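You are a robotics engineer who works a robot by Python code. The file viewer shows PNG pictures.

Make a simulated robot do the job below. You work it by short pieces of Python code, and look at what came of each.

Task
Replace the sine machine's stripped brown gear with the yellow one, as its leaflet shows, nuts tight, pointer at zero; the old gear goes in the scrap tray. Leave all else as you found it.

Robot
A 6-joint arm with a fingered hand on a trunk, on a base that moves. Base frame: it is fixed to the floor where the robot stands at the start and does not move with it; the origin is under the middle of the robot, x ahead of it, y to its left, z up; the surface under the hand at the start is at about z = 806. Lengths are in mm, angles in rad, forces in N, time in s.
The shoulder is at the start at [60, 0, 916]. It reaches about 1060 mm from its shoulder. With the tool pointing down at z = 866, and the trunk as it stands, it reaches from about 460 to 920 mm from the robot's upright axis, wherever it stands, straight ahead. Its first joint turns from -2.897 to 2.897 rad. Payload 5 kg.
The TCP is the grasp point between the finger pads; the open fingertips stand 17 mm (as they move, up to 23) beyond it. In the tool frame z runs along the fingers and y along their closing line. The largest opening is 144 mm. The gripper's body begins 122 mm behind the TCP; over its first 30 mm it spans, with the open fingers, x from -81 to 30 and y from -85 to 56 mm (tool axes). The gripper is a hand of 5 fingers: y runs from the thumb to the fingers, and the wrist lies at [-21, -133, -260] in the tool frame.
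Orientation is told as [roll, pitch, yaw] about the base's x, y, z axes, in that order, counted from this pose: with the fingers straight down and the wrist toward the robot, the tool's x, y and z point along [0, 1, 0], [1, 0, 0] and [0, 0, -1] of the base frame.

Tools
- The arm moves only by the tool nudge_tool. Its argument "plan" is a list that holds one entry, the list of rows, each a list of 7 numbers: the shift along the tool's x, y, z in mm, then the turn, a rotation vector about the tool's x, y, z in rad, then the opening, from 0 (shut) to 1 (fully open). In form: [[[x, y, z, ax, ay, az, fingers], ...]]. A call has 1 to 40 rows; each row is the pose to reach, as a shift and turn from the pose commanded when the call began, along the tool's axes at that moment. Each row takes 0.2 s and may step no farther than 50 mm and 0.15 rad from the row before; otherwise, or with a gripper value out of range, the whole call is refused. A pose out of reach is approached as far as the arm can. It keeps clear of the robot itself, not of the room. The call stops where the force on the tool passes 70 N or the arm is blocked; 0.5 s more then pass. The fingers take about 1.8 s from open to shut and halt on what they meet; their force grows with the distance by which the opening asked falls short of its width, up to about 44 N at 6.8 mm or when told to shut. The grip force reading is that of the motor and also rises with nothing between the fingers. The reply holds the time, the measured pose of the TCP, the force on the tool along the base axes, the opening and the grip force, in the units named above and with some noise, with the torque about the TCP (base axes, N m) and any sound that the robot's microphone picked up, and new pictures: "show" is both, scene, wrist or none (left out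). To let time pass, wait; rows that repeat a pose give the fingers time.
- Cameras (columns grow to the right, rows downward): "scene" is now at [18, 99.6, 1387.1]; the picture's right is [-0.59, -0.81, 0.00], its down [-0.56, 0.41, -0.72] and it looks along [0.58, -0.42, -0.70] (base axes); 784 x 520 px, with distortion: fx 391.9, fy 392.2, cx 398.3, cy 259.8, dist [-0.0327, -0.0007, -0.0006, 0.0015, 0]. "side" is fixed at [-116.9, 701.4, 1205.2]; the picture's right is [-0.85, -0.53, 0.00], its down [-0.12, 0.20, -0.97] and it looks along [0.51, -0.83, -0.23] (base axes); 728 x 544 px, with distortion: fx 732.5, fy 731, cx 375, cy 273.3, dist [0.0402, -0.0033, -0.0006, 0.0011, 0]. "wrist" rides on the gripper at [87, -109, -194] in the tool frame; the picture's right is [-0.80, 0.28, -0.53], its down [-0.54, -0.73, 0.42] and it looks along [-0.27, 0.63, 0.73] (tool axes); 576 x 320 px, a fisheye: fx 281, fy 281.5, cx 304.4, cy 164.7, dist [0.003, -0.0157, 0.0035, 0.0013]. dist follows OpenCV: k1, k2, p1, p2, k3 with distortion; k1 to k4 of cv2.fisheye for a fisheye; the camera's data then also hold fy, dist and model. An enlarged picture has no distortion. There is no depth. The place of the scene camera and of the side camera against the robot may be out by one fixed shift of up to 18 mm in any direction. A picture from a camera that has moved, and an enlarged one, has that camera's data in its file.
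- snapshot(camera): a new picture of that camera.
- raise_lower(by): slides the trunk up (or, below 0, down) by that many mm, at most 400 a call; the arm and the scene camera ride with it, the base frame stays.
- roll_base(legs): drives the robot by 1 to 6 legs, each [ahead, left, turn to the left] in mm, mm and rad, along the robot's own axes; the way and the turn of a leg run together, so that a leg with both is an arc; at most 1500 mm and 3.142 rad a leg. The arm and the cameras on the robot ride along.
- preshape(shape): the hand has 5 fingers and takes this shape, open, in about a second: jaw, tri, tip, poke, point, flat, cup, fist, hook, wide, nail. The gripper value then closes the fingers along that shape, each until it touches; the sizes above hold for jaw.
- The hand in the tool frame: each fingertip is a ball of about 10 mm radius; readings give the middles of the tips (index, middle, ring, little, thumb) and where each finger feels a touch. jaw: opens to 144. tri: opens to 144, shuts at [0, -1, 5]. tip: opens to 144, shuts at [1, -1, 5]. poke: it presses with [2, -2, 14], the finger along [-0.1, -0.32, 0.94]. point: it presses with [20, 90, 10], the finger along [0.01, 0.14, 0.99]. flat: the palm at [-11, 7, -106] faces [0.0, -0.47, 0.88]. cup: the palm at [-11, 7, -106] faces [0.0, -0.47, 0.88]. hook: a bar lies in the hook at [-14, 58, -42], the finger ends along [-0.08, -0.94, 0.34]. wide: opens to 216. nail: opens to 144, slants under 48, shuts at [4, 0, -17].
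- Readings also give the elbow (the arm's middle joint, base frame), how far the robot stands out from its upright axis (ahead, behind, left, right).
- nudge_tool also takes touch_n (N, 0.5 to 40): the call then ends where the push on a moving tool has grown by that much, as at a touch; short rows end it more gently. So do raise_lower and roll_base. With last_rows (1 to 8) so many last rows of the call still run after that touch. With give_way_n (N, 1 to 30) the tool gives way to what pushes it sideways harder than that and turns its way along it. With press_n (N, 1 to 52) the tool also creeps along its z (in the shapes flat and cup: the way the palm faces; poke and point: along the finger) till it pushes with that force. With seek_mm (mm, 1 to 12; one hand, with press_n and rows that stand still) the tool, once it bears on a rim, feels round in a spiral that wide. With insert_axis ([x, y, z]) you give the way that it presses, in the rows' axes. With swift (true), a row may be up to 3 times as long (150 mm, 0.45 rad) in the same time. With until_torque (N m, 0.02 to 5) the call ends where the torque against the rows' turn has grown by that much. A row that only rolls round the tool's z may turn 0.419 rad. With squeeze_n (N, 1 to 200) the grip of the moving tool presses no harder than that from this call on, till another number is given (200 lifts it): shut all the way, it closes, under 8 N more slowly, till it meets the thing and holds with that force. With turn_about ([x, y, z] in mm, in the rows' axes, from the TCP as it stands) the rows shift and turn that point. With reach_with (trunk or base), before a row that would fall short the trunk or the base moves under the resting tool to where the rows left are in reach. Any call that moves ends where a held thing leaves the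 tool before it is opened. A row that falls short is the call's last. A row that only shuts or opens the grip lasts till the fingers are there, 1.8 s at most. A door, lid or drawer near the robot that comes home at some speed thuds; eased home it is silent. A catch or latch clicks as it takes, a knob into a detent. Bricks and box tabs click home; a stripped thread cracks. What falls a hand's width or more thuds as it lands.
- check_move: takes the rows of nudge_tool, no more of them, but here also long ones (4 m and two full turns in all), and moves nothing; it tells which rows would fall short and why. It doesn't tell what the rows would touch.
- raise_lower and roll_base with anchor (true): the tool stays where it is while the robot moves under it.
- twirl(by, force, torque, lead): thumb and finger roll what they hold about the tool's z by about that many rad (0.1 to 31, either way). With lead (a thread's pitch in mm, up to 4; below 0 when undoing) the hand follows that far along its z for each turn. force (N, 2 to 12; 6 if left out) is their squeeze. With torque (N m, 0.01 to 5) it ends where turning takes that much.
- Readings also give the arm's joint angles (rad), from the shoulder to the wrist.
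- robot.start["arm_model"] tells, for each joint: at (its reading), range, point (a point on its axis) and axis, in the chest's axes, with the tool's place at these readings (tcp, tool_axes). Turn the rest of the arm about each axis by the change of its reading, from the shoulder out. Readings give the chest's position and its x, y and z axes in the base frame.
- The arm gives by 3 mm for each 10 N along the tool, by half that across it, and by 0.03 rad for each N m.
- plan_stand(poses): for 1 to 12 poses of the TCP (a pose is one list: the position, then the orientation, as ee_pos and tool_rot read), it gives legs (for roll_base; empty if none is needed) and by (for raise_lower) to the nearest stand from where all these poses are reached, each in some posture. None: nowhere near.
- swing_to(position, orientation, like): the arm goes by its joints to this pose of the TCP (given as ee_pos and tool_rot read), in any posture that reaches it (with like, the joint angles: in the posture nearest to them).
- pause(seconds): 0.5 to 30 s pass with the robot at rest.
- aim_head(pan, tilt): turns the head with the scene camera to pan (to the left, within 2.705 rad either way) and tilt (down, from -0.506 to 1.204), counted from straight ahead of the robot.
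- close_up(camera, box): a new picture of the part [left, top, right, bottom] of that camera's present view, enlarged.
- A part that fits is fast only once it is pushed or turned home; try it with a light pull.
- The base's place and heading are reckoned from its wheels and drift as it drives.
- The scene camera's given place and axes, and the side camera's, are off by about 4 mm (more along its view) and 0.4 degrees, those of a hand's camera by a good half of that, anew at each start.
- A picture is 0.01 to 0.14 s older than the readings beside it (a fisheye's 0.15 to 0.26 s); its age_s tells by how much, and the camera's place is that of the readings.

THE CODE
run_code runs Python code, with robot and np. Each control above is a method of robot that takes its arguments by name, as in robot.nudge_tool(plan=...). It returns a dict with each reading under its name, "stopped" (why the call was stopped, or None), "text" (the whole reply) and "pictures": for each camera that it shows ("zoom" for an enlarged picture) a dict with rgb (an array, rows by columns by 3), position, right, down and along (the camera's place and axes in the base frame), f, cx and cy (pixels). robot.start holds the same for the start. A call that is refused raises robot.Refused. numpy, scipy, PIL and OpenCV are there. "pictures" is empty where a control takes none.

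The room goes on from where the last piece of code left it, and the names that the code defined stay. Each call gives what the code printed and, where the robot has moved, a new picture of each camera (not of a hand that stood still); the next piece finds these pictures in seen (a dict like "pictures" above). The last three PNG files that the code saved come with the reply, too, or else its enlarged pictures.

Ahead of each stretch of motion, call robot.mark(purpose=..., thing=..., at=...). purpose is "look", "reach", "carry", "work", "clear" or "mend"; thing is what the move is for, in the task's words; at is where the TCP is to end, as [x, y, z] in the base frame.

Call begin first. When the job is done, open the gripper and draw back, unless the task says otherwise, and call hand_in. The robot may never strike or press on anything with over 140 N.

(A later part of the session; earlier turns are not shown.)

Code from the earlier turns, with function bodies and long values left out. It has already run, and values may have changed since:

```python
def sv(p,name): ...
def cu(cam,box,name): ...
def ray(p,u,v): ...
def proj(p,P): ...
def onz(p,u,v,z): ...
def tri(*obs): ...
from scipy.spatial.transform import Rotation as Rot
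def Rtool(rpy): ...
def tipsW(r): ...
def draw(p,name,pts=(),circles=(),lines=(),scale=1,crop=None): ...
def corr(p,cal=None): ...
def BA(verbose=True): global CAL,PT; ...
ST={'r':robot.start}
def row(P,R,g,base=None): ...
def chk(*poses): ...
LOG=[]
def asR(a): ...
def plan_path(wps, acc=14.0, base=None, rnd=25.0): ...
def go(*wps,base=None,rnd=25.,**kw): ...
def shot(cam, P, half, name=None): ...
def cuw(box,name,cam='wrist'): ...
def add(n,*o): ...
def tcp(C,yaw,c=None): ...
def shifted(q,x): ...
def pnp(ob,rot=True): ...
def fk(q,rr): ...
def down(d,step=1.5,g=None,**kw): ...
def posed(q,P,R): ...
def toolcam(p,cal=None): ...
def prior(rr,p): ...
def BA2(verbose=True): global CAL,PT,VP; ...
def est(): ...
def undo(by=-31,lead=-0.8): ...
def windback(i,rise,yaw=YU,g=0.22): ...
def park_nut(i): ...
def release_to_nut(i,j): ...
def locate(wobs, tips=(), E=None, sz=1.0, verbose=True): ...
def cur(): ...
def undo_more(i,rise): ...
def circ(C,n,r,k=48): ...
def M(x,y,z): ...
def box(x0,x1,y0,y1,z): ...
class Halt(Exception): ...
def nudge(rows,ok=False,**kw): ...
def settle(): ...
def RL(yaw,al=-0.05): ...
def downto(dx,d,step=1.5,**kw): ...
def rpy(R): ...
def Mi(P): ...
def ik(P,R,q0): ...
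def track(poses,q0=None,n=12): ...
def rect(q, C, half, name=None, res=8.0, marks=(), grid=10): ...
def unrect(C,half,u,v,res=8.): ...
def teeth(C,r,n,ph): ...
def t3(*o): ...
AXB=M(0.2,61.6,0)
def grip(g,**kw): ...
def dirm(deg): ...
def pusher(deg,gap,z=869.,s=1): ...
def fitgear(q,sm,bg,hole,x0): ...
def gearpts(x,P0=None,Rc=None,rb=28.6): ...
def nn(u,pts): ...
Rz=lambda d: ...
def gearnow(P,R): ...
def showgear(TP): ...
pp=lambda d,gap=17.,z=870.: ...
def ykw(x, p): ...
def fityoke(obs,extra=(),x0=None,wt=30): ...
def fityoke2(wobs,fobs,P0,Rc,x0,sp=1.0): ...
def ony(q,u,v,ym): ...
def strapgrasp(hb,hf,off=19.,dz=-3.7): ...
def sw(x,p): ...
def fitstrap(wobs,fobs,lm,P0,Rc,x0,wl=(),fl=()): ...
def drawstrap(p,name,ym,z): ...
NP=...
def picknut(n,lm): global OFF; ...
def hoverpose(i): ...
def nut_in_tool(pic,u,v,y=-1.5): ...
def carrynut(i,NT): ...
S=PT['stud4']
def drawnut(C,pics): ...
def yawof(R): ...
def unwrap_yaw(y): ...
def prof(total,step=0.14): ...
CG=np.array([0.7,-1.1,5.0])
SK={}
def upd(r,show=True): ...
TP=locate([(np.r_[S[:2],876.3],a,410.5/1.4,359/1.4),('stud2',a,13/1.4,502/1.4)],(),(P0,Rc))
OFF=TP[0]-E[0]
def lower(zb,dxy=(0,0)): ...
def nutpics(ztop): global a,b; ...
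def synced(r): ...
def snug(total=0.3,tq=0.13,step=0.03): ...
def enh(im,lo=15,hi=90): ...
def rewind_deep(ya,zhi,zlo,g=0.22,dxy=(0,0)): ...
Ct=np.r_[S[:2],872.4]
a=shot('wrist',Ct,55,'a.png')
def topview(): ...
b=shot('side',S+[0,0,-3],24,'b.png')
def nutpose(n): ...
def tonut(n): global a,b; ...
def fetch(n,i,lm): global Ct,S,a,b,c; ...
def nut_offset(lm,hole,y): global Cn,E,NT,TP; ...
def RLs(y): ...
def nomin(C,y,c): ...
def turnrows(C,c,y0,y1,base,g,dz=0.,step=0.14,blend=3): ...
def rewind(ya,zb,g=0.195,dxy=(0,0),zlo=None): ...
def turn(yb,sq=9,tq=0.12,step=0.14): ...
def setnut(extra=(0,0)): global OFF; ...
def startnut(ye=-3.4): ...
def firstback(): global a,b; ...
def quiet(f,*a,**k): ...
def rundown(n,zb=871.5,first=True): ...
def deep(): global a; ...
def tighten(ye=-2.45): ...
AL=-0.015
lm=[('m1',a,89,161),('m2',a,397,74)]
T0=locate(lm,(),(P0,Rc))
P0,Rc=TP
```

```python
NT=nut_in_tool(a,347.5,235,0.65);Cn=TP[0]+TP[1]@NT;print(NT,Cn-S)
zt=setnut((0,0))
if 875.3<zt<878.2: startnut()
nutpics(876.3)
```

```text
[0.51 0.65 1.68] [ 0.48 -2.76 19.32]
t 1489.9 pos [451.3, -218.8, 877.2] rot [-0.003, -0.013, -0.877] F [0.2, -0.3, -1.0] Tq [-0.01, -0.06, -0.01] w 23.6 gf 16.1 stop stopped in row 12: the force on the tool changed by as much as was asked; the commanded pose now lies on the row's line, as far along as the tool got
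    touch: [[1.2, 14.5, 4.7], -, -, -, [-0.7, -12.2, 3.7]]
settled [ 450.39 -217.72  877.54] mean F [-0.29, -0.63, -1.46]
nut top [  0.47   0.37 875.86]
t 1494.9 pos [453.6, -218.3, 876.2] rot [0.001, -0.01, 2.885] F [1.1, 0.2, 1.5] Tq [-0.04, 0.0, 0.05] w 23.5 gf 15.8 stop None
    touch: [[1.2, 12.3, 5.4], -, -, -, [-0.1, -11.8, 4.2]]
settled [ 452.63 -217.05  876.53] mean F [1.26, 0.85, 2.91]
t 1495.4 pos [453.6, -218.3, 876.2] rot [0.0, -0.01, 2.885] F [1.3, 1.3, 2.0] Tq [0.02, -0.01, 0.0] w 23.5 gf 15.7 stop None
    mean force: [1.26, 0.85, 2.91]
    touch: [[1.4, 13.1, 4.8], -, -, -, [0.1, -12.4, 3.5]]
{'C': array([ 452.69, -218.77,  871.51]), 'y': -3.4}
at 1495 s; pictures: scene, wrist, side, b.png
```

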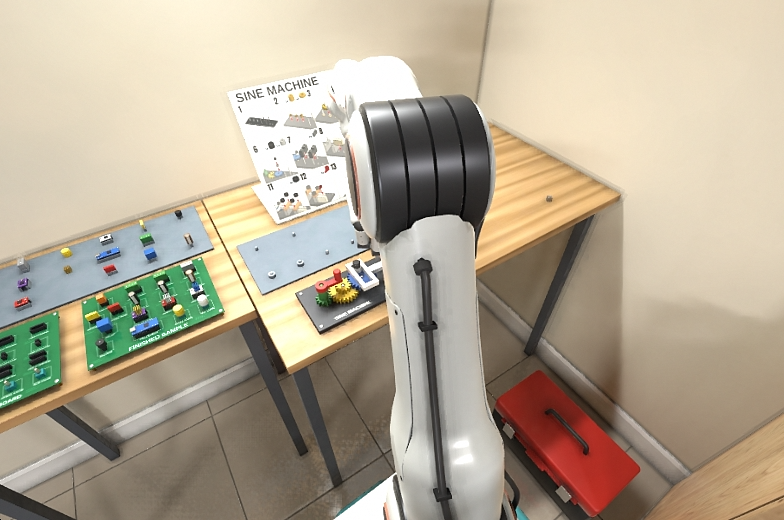

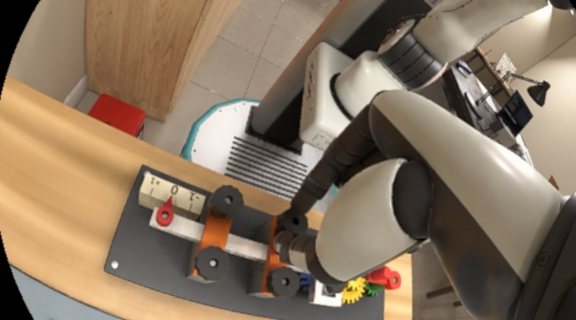

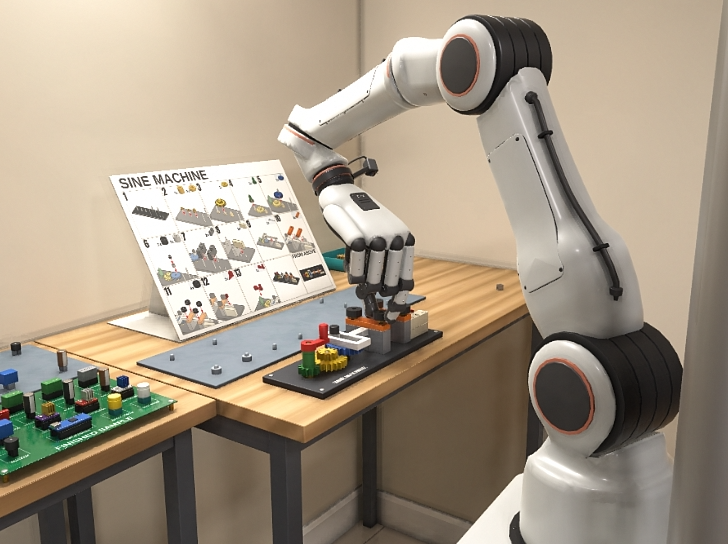

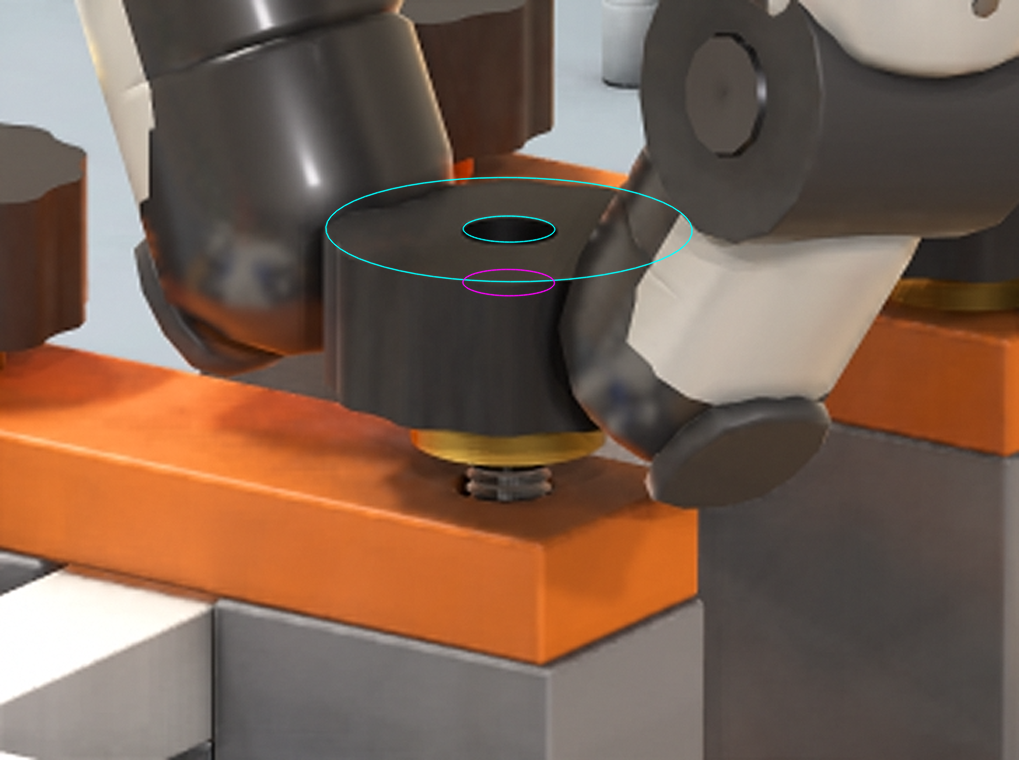

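```python
SK['C'][2]=872.6;OFF=OFF+[0,0,0.9]
firstback()
```

```text
t 1500.3 pos [450.8, -220.8, 874.7] rot [-0.003, -0.019, -0.847] F [-0.3, 0.7, 0.2] Tq [0.03, -0.01, 0.0] w 27.5 gf 0.1 stop None
    touch: [-, -, -, -, [1.1, -12.6, 3.6]]
settled [ 450.77 -219.35  876.47] mean F [-0.57, 1.59, -0.3]
[304.55 247.46] [('stud1', array([290.43, 255.25])), ('stud2', array([222.26,  83.31]))] [ -0.11   0.14 871.44] {'C': array([ 451.52, -218.47,  871.5 ]), 'y': -0.85}
at 1501 s; pictures: scene, wrist, side, a.png, b.png
```

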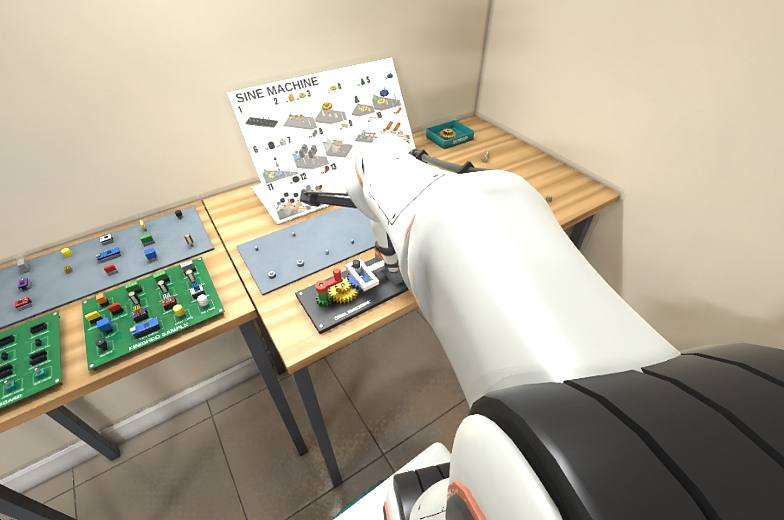

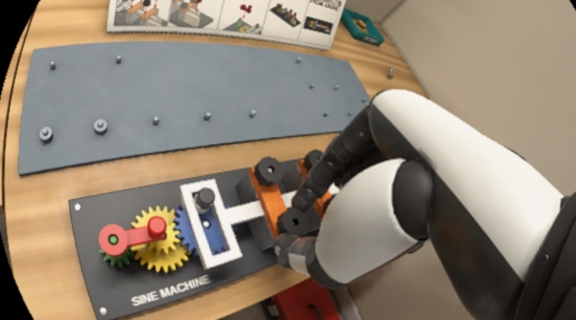

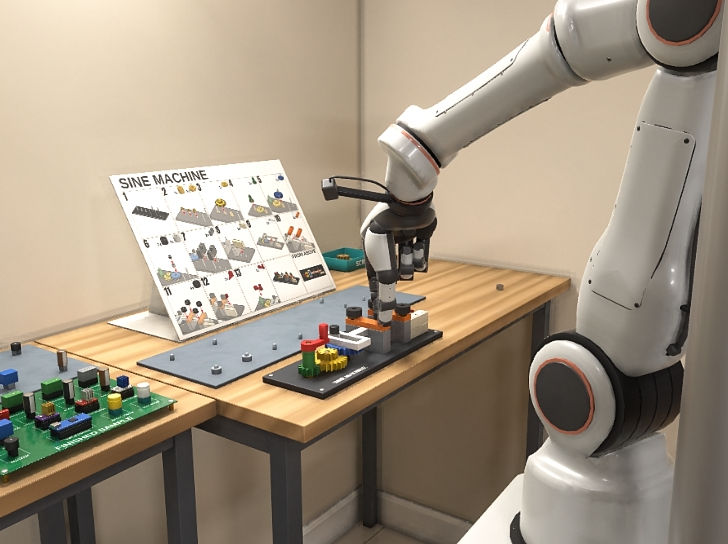

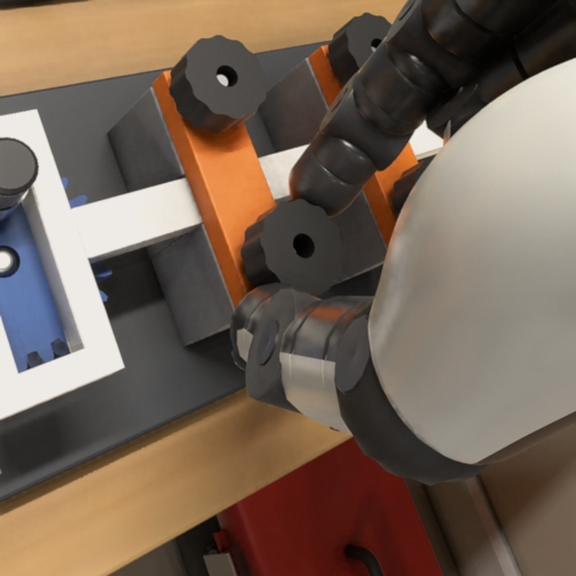

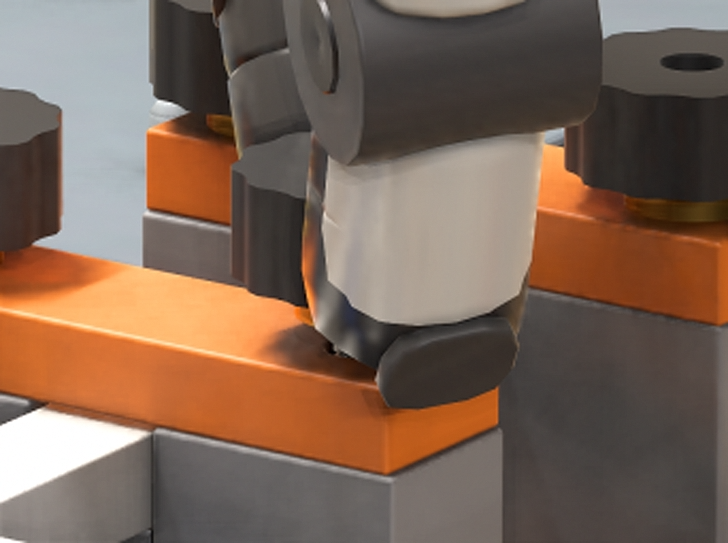

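```python
print(ST['r']['fingertips'])
draw(corr(b),'b.png',circles=[(np.r_[S[:2],876.2],12.8),(np.r_[S[:2],876.2-11.3],12.8)],scale=1.6)
```

```text
[[1.7, 22.0, 5.2], [-12.5, -3.3, -83.3], [-35.3, -5.9, -92.6], [-52.2, -8.4, -100.0], [0.2, -22.6, 4.2]]
at 1501 s; pictures: b.png
```

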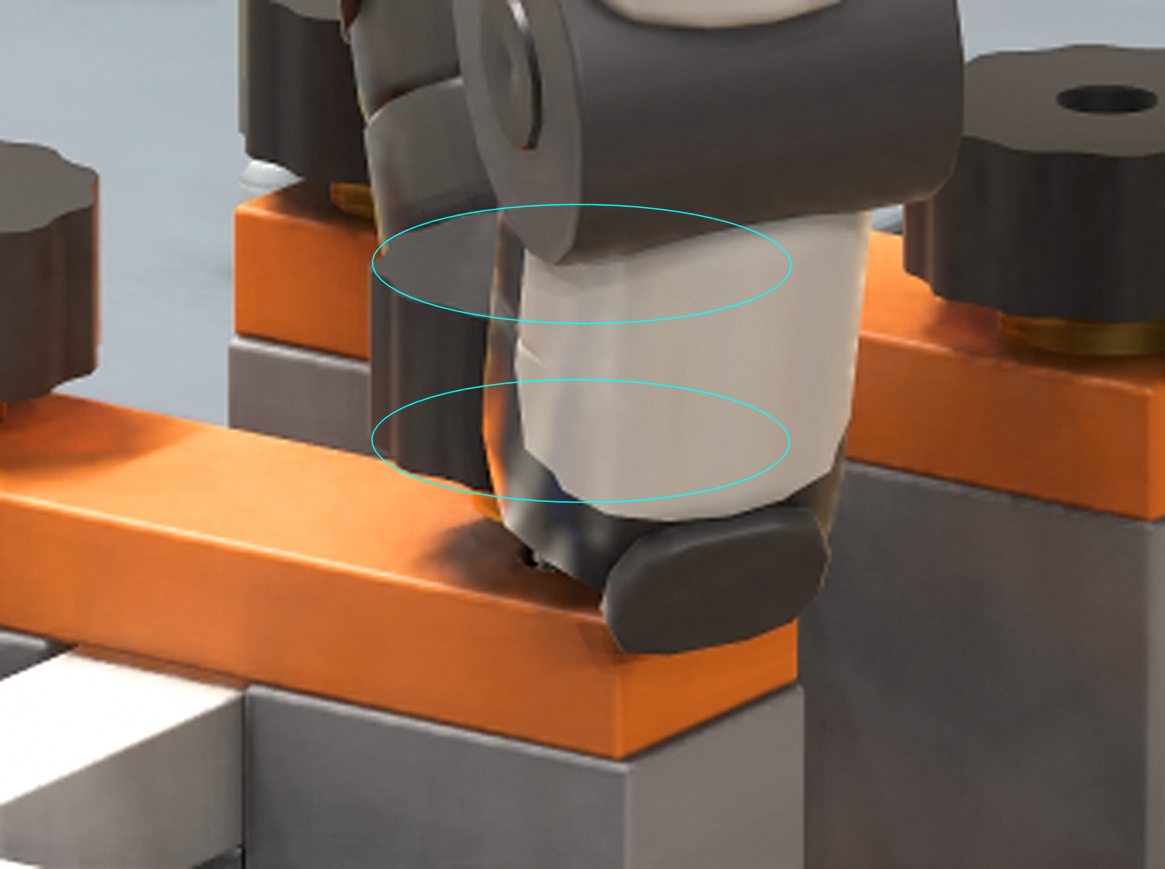

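```python
rewind.__defaults__=(0.215,(0,0),None)
r=rundown(5,zb=871.6)
nutpics(874.2)
```

```text
turn 1506.9 [454.2, -217.8, 874.0] 2.831 F [-0.4, -1.0, 4.4] Tz 0.03 w 20.0 None []
rewind 1512.9 [453.7, -217.9, 871.8] -0.826 F [-0.7, -0.4, 0.2] Tz 0.01 w 31.0 None []
turn 1518.4 [451.3, -213.2, 871.1] -2.949 F [-3.0, 3.9, 0.5] Tz 0.16 w 18.6 stopped in row 17: the torque grew by the amount asked; the commanded pose is now the measured one []
at 1518 s; pictures: scene, wrist, side, b.png
```

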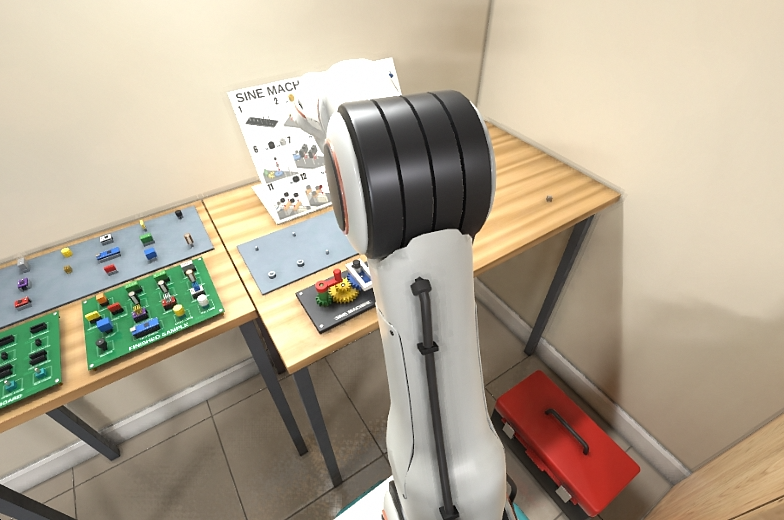

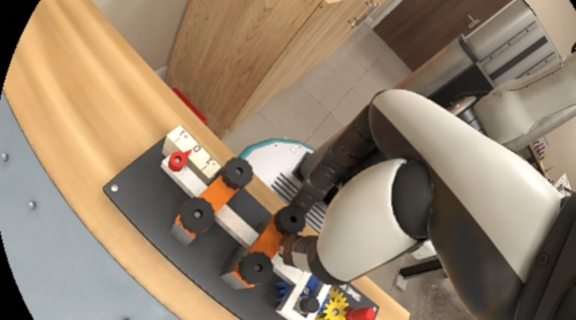

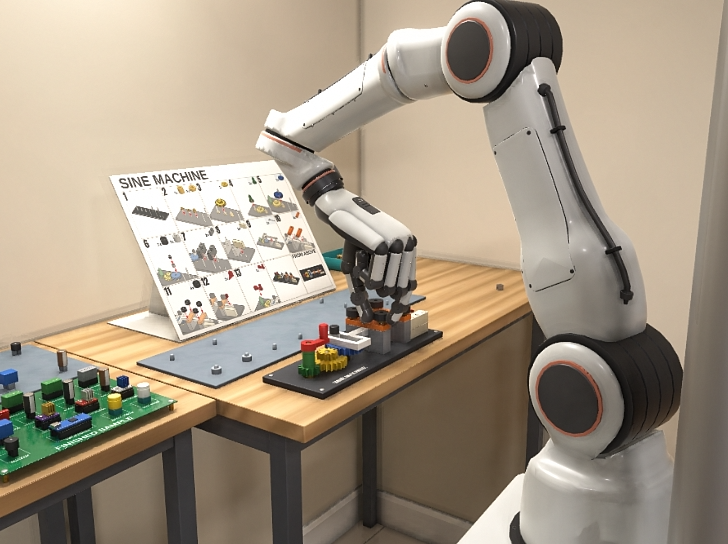

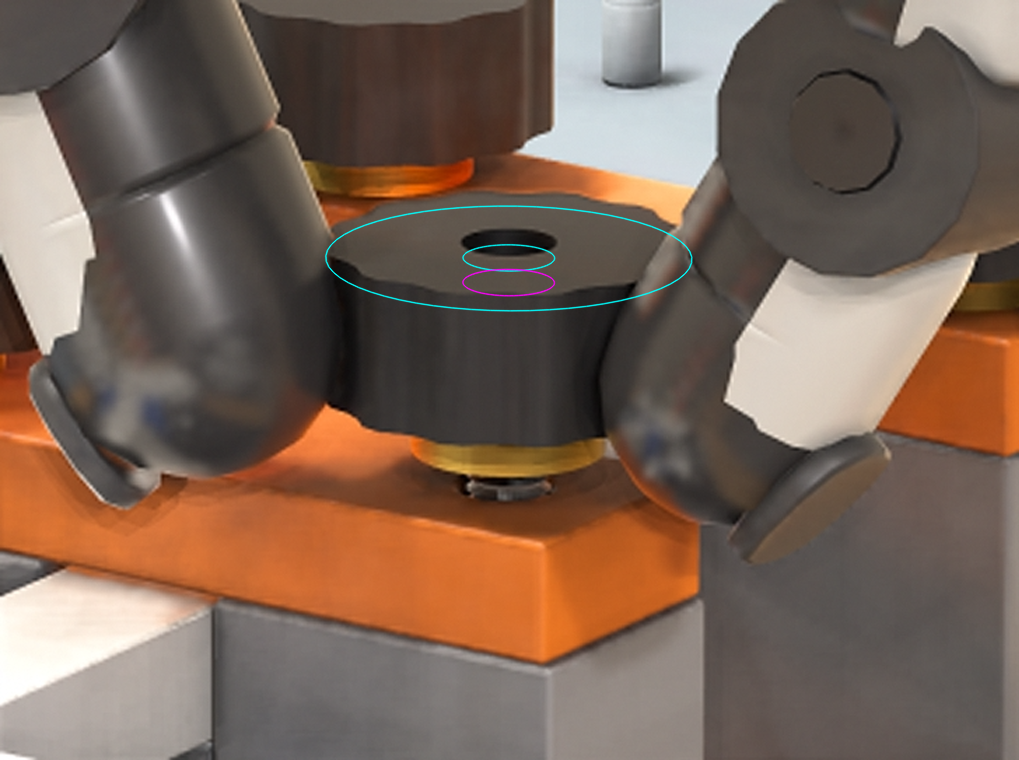

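```python
a=shot('wrist',S+[10,-20,0],70,'a.png')
E=est();P0,Rc=cur();qq=posed(toolcam(a),P0,Rc)
for k,z in (('stud1',875.35),('stud2',872.3),('stud3',872.4),('stud4',872.4)): print(k,proj(qq,np.r_[PT[k][:2],z]))
print(P0,P0+Rc@CG-[S[0],S[1],0],rpy(Rc))
for l in LOG[-8:]: print(l['clock'],l['ee_pos'],l['tool_rot'],l['contact_force'],l['width'],l.get('touch'),l['chest position'],l['stopped'])
```

```text
stud1 [392.5  275.97]
stud2 [281.48 432.51]
stud3 [230.71 129.82]
stud4 [ 93.22 261.82]
[ 449.87 -212.1   873.12] [  0.26   5.75 868.1 ] [-0.01 -0.01 -2.95]
1495.4 [453.6, -218.3, 876.2] [0.0, -0.01, 2.885] [1.3, 1.3, 2.0] 23.5 [[1.4, 13.1, 4.8], None, None, None, [0.1, -12.4, 3.5]] [1.0, -4.6, 915.4] None
1500.3 [450.8, -220.8, 874.7] [-0.003, -0.019, -0.847] [-0.3, 0.7, 0.2] 27.5 [None, None, None, None, [1.1, -12.6, 3.6]] [0.3, -4.1, 916.5] None
1500.8 [450.8, -220.8, 874.8] [-0.003, -0.019, -0.847] [-0.9, 2.2, 1.0] 26.6 [None, None, None, None, [1.6, -12.6, 3.7]] [0.3, -4.1, 916.5] None
1502.3 [451.4, -219.4, 875.2] [-0.001, -0.019, -0.85] [-3.1, -0.6, 5.0] 20.0 [[0.1, 12.3, 5.0], None, None, None, [0.1, -13.3, 4.3]] [-0.1, -4.2, 916.5] None
1506.9 [454.2, -217.8, 874.0] [0.005, -0.011, 2.831] [-0.4, -1.0, 4.4] 20.0 [[-0.6, 13.1, 4.9], None, None, None, [2.4, -12.0, 4.4]] [0.7, -3.8, 915.3] None
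1512.9 [453.7, -217.9, 871.8] [0.005, -0.017, -0.826] [-0.7, -0.4, 0.2] 31.0 None [-0.2, -4.8, 915.9] None
1514.2 [453.5, -218.1, 871.5] [0.007, -0.017, -0.831] [-0.1, -0.5, 0.3] 19.4 [[1.7, 10.6, 6.2], None, None, None, [0.9, -14.1, 4.4]] [-0.2, -4.9, 915.9] None
1518.4 [451.3, -213.2, 871.1] [-0.014, -0.014, -2.949] [-3.0, 3.9, 0.5] 18.6 [[2.7, 11.9, 6.2], None, None, None, [0.7, -20.1, 11.8]] [0.2, -4.6, 915.8] stopped in row 17: the torque grew by the amount asked; the commanded pose is now the measured one
at 1518 s; pictures: a.png
```

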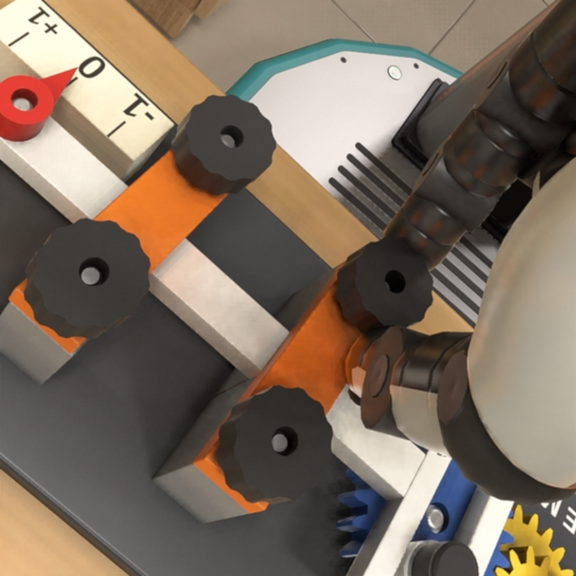

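```python
TP=locate([(np.r_[PT['stud1'][:2],875.35],a,395.5,282),(np.r_[PT['stud2'][:2],872.3],a,284.5,441),(np.r_[PT['stud3'][:2],872.4],a,232,138),(np.r_[PT['stud4'][:2],872.4],a,94,271)],(),(P0,Rc))
Ctrue=TP[0]+TP[1]@CG;print(Ctrue-[S[0],S[1],0])
robot.mark(purpose='mend',thing='nut',at=[float(S[0]),float(S[1]),876.5])
grip(0.215);settle()
E=est();P0,Rc=cur();a=shot('wrist',S+[10,-20,0],70,'a.png');qq=posed(toolcam(a),P0,Rc)
for k,z in (('stud1',875.35),('stud2',872.3),('stud3',872.4),('stud4',872.4)): print(k,proj(qq,np.r_[PT[k][:2],z]))
print(P0,P0+Rc@CG-[S[0],S[1],0],rpy(Rc),ST['r']['touch'] if 'touch' in ST['r'] else None)
```

```text
shift [-1.27 -1.61 -0.04] [-0.41  0.03 -0.72] res [-0.52  0.71 -0.44  0.26  0.26 -0.81  0.58 -0.24]
[ -1.01   4.13 868.06]
t 1520.4 pos [451.6, -213.1, 870.8] rot [-0.014, -0.016, -2.947] F [-0.2, 1.6, 0.6] Tq [0.0, 0.03, 0.07] w 32.9 gf 0.2 stop None
    mean force: [-1.05, 1.75, -0.01]
    touch: [-, -, -, -, [3.9, -34.6, 18.2]]
settled [ 451.32 -211.85  872.71] mean F [-0.01, 2.33, 0.34]
stud1 [380.63 281.38]
stud2 [269.08 437.53]
stud3 [218.51 133.85]
stud4 [ 80.61 265.21]
[ 451.32 -211.85  872.71] [  1.71   6.02 867.69] [-0.02 -0.01 -2.95] [None, None, None, None, [3.8, -34.3, 17.7]]
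at 1521 s; pictures: scene, wrist, side, a.png
```

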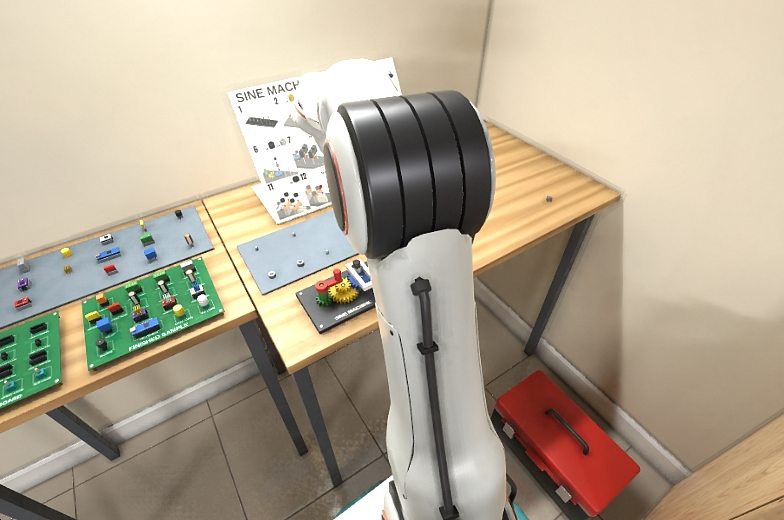

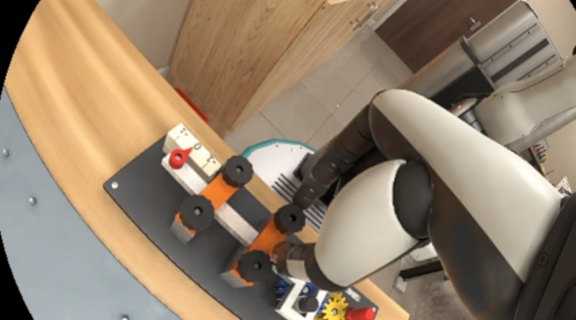

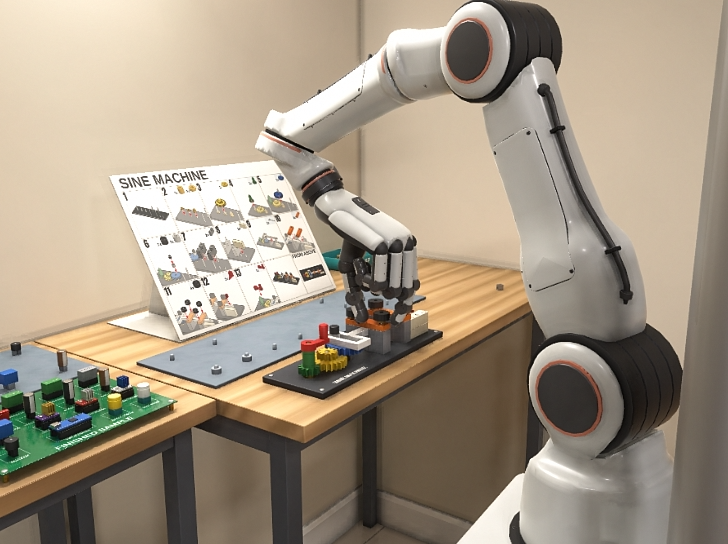

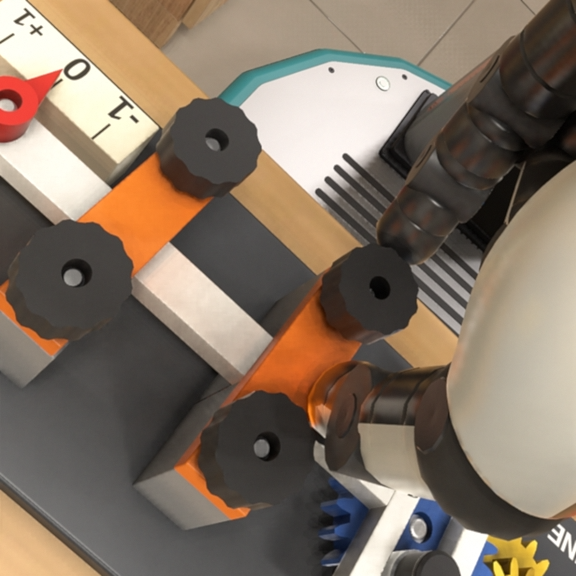

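```python
TP=locate([(np.r_[PT['stud1'][:2],875.35],a,379.5,288),(np.r_[PT['stud2'][:2],872.3],a,266,446),(np.r_[PT['stud3'][:2],872.4],a,217,139),(np.r_[PT['stud4'][:2],872.4],a,77,272.5)],(),(P0,Rc))
C0=TP[0]+TP[1]@CG;print(C0-[S[0],S[1],0]);C1=np.r_[S[:2],871.6];y0=unwrap_yaw(yawof(TP[1]))
eR=Rot.from_matrix(TP[1]@RLs(y0).T).as_rotvec();rows=[]
for f in prof(-0.83-y0,0.145):
    R=Rot.from_rotvec(eR*max(0,1-3*f)).as_matrix()@RLs(y0+(-0.83-y0)*f)
    Cc=np.r_[C0[:2]+(C1-C0)[:2]*min(1,2.5*f),C0[2]+(C1-C0)[2]*min(1,4*f)]
    rows.append(row(tcp(Cc,R,CG),R,0.215,TP))
nudge(rows);SK.update(C=C1,y=-0.83);settle()
a=shot('wrist',S+[0,0,0],70,'a.png');b=shot('side',S+[0,0,-3],24,'b.png')
E=est();P0,Rc=cur();qq=posed(toolcam(a),P0,Rc)
for k,z in (('stud1',875.35),('stud2',872.3),('stud4',872.4)): print(k,proj(qq,np.r_[PT[k][:2],z]))
print(P0,P0+Rc@CG-[S[0],S[1],0],rpy(Rc))
```

```text
shift [-1.88 -0.6  -0.08] [ 0.17 -0.14  0.43] res [-0.14 -0.23  0.49 -0.15 -0.45  0.26  0.04  0.04]
[ -0.17   5.42 867.61]
t 1524.7 pos [453.5, -223.5, 876.8] rot [-0.009, -0.025, -0.824] F [-0.2, 0.3, 0.4] Tq [0.0, 0.01, 0.02] w 30.7 gf 0.0 stop None
settled [ 452.33 -222.    877.97] mean F [-0.55, 0.06, 0.12]
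stud1 [311.65 248.33]
stud2 [240.56  77.97]
stud4 [392.52  52.84]
[ 452.33 -222.    877.97] [  1.42  -2.56 872.93] [-0.01 -0.03 -0.83]
at 1525 s; pictures: scene, wrist, side, a.png, b.png
```

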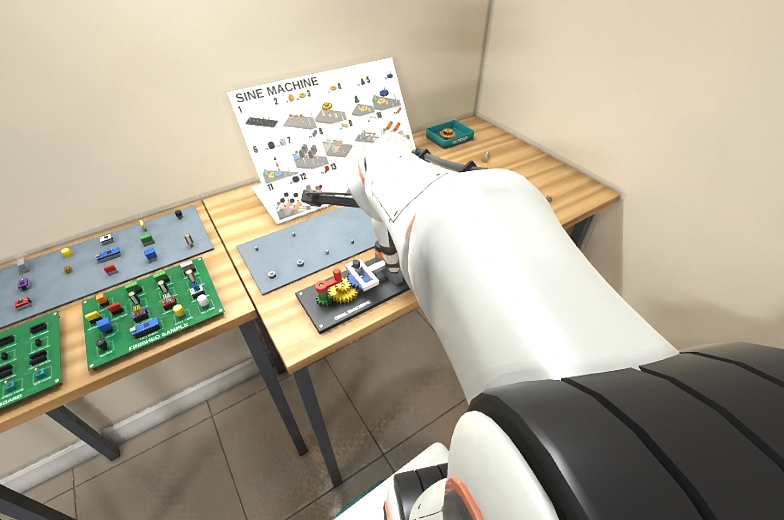

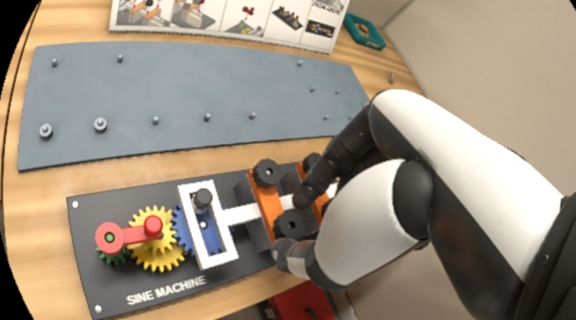

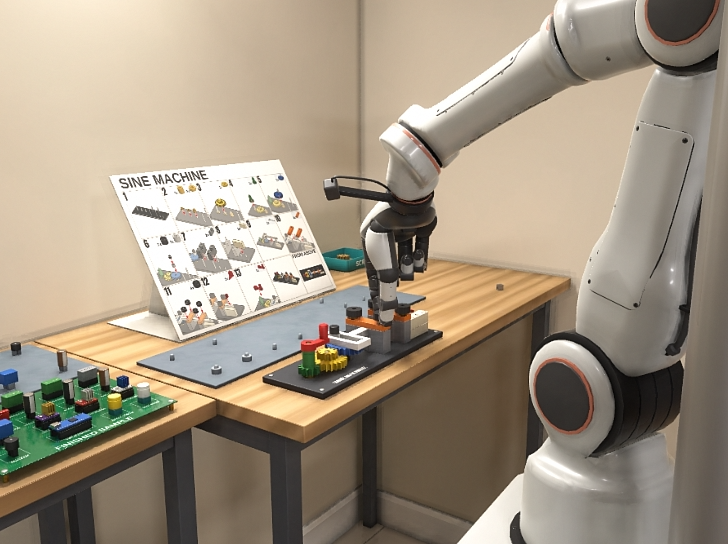

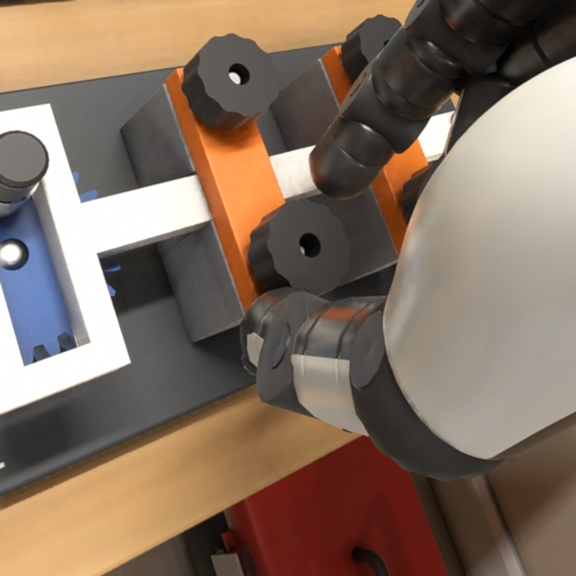

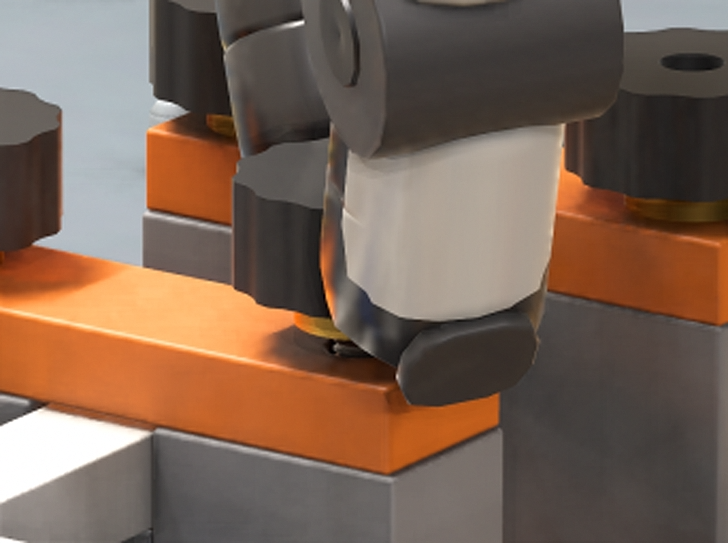

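```python
TP=locate([(np.r_[PT['stud1'][:2],875.35],a,309.5,244.5),(np.r_[PT['stud2'][:2],872.3],a,239,74),(np.r_[AXB[:2],836.8],a,11,253)],(),(P0,Rc));OFF=TP[0]-E[0]
C0=TP[0]+TP[1]@CG;print(C0-[S[0],S[1],0])
C1=C0+(np.r_[S[:2],871.6]-C0)*0.8
nudge([row(*nomin(C0+(C1-C0)*f,-0.83,CG),0.215,TP) for f in (0.5,1)]);SK.update(C=np.r_[S[:2],871.6],y=-0.83);settle()
a=shot('wrist',S+[0,0,0],70,'a.png')
E=est();P0,Rc=cur();qq=posed(toolcam(a),P0,Rc)
for k,z in (('stud1',875.35),('stud2',872.3)): print(k,proj(qq,np.r_[PT[k][:2],z]))
print(P0,P0+Rc@CG-[S[0],S[1],0],rpy(Rc))
```

```text
shift [-1.12 -0.45 -0.36] [-0.08  0.12  0.11] res [-0.06  0.02 -0.4   0.14  0.39 -0.03]
[  0.3   -3.01 872.58]
t 1526.1 pos [453.6, -219.5, 875.4] rot [0.002, -0.018, -0.834] F [0.5, -0.6, -0.2] Tq [-0.01, -0.05, -0.02] w 30.7 gf 0.1 stop None
settled [ 451.12 -219.46  876.45] mean F [0.24, -0.41, -0.34]
stud1 [308.62 245.68]
stud2 [236.02  76.32]
[ 451.12 -219.46  876.45] [  0.23   0.04 871.43] [ 0.   -0.02 -0.83]
at 1527 s; pictures: scene, wrist, side, a.png
```

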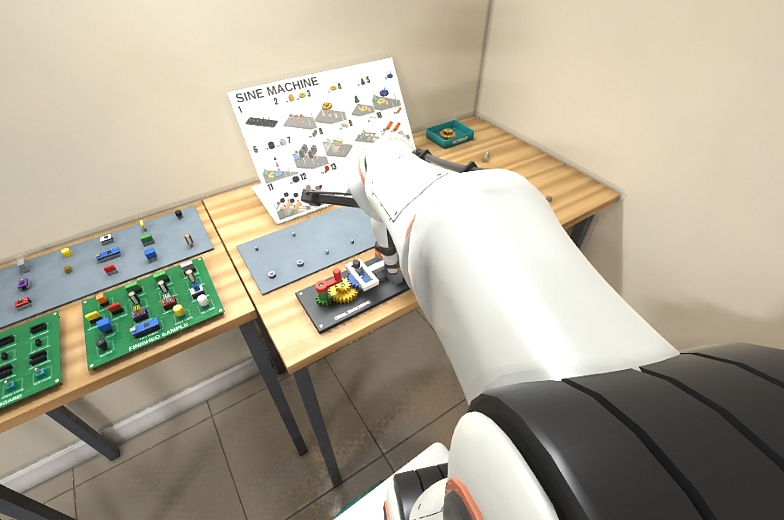

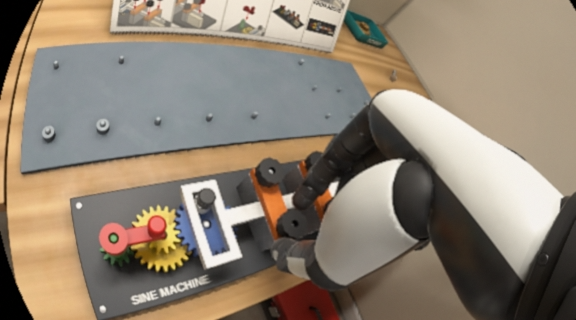

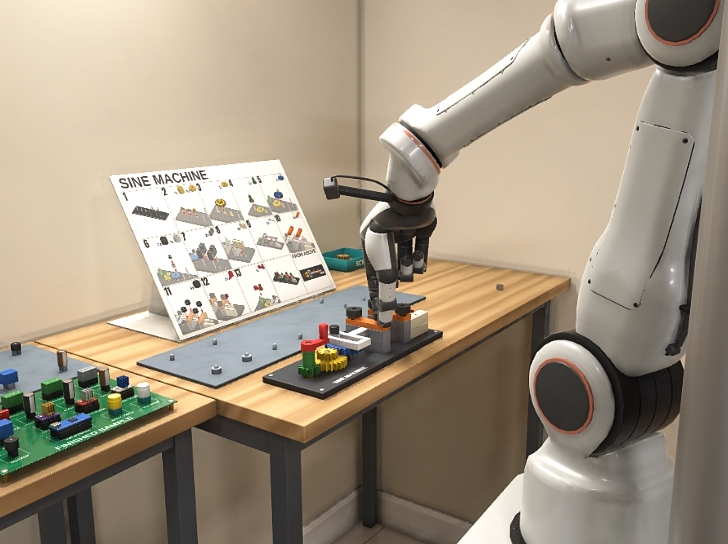

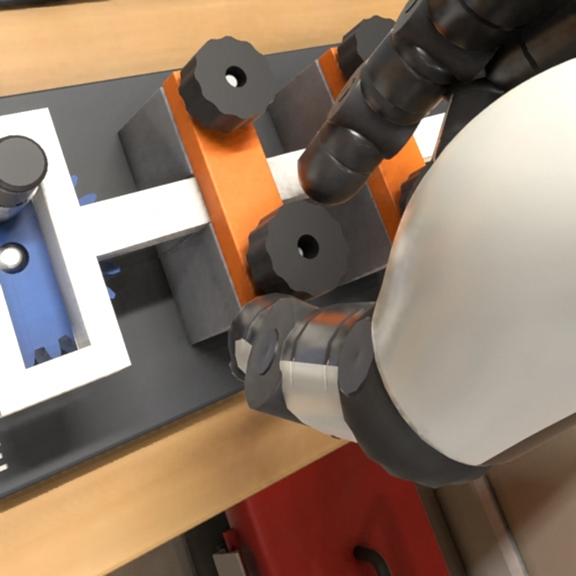

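```python
robot.mark(purpose='work',thing='nut',at=[float(v) for v in Ct])
r=rundown(3,zb=871.7)
nutpics(874.1)
```

```text
turn 1533.2 [452.4, -217.1, 875.8] 2.83 F [1.0, 2.3, 0.3] Tz 0.02 w 20.8 None []
rewind 1538.7 [451.3, -218.5, 876.9] -0.833 F [-0.6, 0.4, 0.2] Tz -0.01 w 30.5 None []
turn 1544.6 [451.6, -217.7, 876.5] 2.827 F [2.5, 1.5, 0.7] Tz 0.02 w 19.8 None []
rewind 1550.2 [453.4, -219.0, 876.4] -0.83 F [0.0, 0.1, 0.3] Tz -0.02 w 32.1 None []
turn 1556.2 [453.4, -218.1, 875.9] 2.825 F [1.3, -1.2, 1.4] Tz 0.02 w 18.8 None []
at 1556 s; pictures: scene, wrist, side, b.png
```

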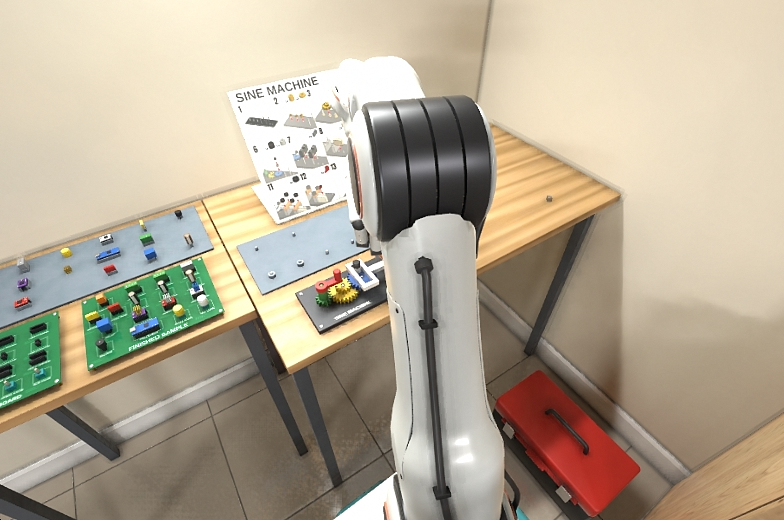

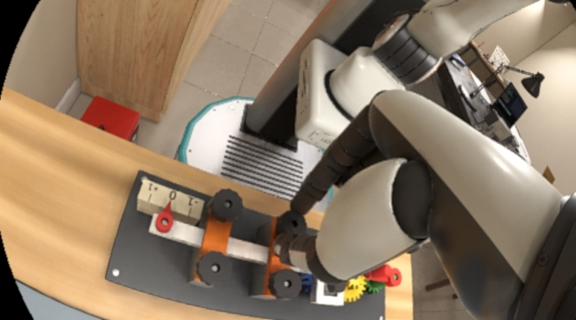

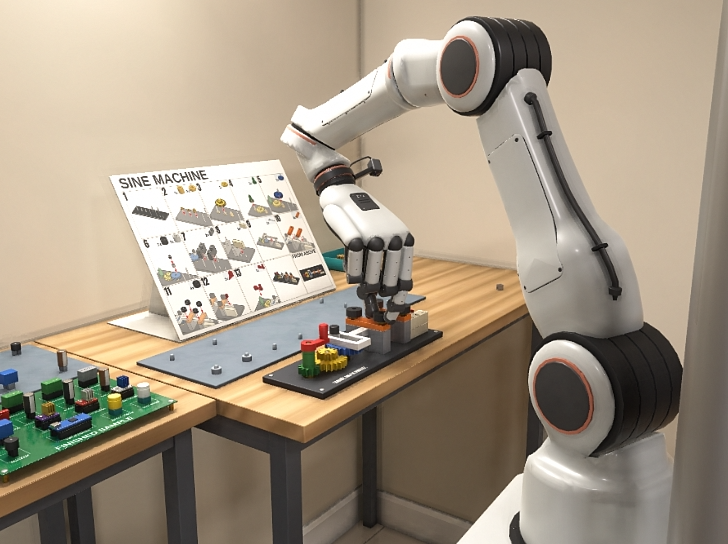

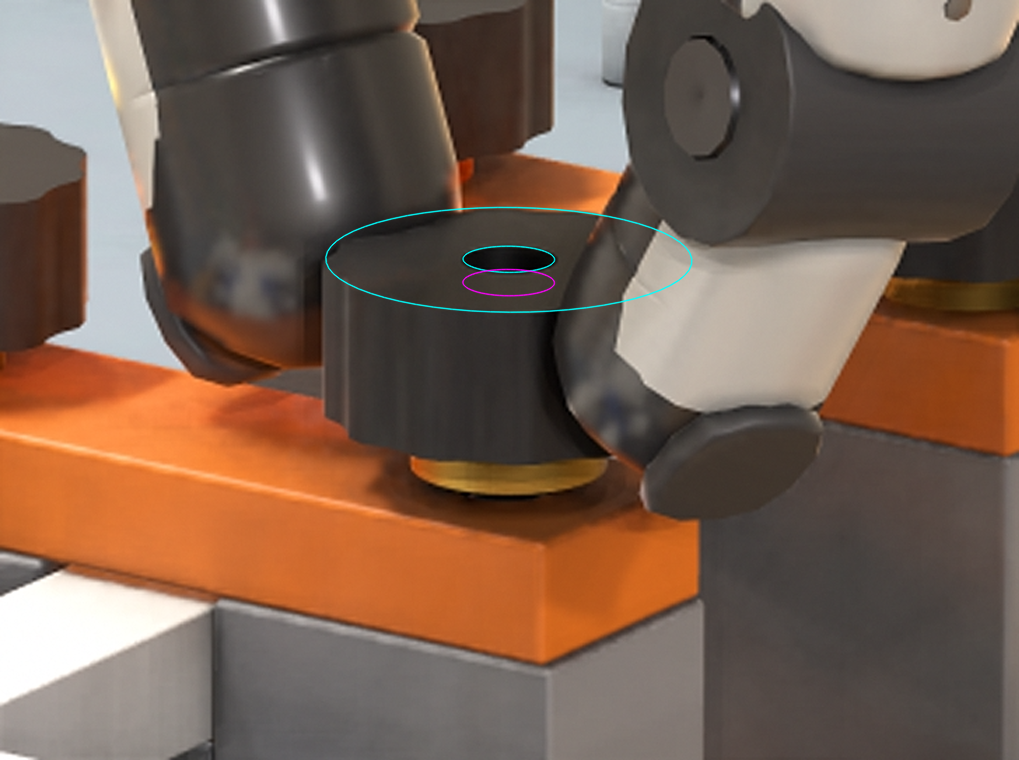

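```python
robot.mark(purpose='work',thing='nut',at=[450.7,-218.3,874.0])
for k in range(4):
    quiet(rewind,-0.83,871.0,g=0.215)
    r=quiet(turn,-3.45,sq=10)
    print(k,r['stopped'],np.round(r['ee_pos'],1),r.get('force'),r.get('torque'),r.get('opening'))
    if r['stopped']: break
print(r['text'])
nutpics(872.5)
```

```text
rewind 1562.0 [452.1, -221.6, 876.5] -0.833 F [-0.1, -0.4, 0.6] Tz 0.02 w 29.4 None []
turn 1568.0 [451.9, -216.2, 875.3] 2.828 F [2.5, 0.5, 1.5] Tz 0.02 w 18.5 None []
0 None [ 451.9 -216.2  875.3] None None None
rewind 1573.7 [452.3, -219.6, 876.0] -0.832 F [0.2, 0.5, -0.1] Tz 0.01 w 32.1 None []
turn 1579.5 [452.2, -218.2, 875.4] 2.829 F [0.5, -0.3, 2.9] Tz 0.03 w 21.3 None []
1 None [ 452.2 -218.2  875.4] None None None
rewind 1585.1 [451.8, -219.0, 875.2] -0.829 F [-0.4, 0.4, -0.8] Tz 0.01 w 29.4 None []
turn 1591.0 [451.1, -217.6, 874.4] 2.828 F [-1.4, -0.6, 1.5] Tz 0.01 w 20.3 None []
2 None [ 451.1 -217.6  874.4] None None None
rewind 1596.6 [452.5, -220.0, 877.4] -0.827 F [0.8, 0.5, 0.4] Tz 0.0 w 31.4 None []
turn 1602.6 [451.4, -218.8, 875.5] 2.832 F [1.8, 1.3, 1.7] Tz 0.04 w 18.6 None []
3 None [ 451.4 -218.8  875.5] None None None
clock: 1602.6
ee_pos: [451.4, -218.8, 875.5]
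tool_rot: [0.002, -0.017, 2.832]
contact_force: [1.8, 1.3, 1.7]
wrist_torque: [-0.02, 0.0, 0.04]
width: 18.6
gripper_force: 9.9
shape: tip
fingertips: [[0.5, 18.6, 6.9], [-11.6, -2.8, -83.6], [-36.3, -6.1, -92.9], [-51.3, -8.3, -99.9], [0.1, -22.5, 4.3]]
touch: [[0.4, 10.8, 5.4], -, -, -, [0.6, -14.3, 5.1]]
joint angles: [0.417, 0.407, 0.0, 1.482, -1.028, 2.461, 2.079]
elbow: [222.1, -77.0, 1226.2]
joints allow a turn about the tool's z of: [0.873, -2.793]
trunk travel left (down, up): [-325.0, 265.0]
robot x, y, heading: [0.5, -5.4, 0.002]
stands out: [647.0, 319.0, 319.0, 354.0]
chest position: [0.1, -4.1, 915.6]
chest axes: [[1.0, -0.0001, -0.0011], [0.0001, 1.0, 0.0002], [0.0011, -0.0002, 1.0]]
head pan, tilt: [-0.63, 0.77]
at 1603 s; pictures: scene, wrist, side, b.png
```

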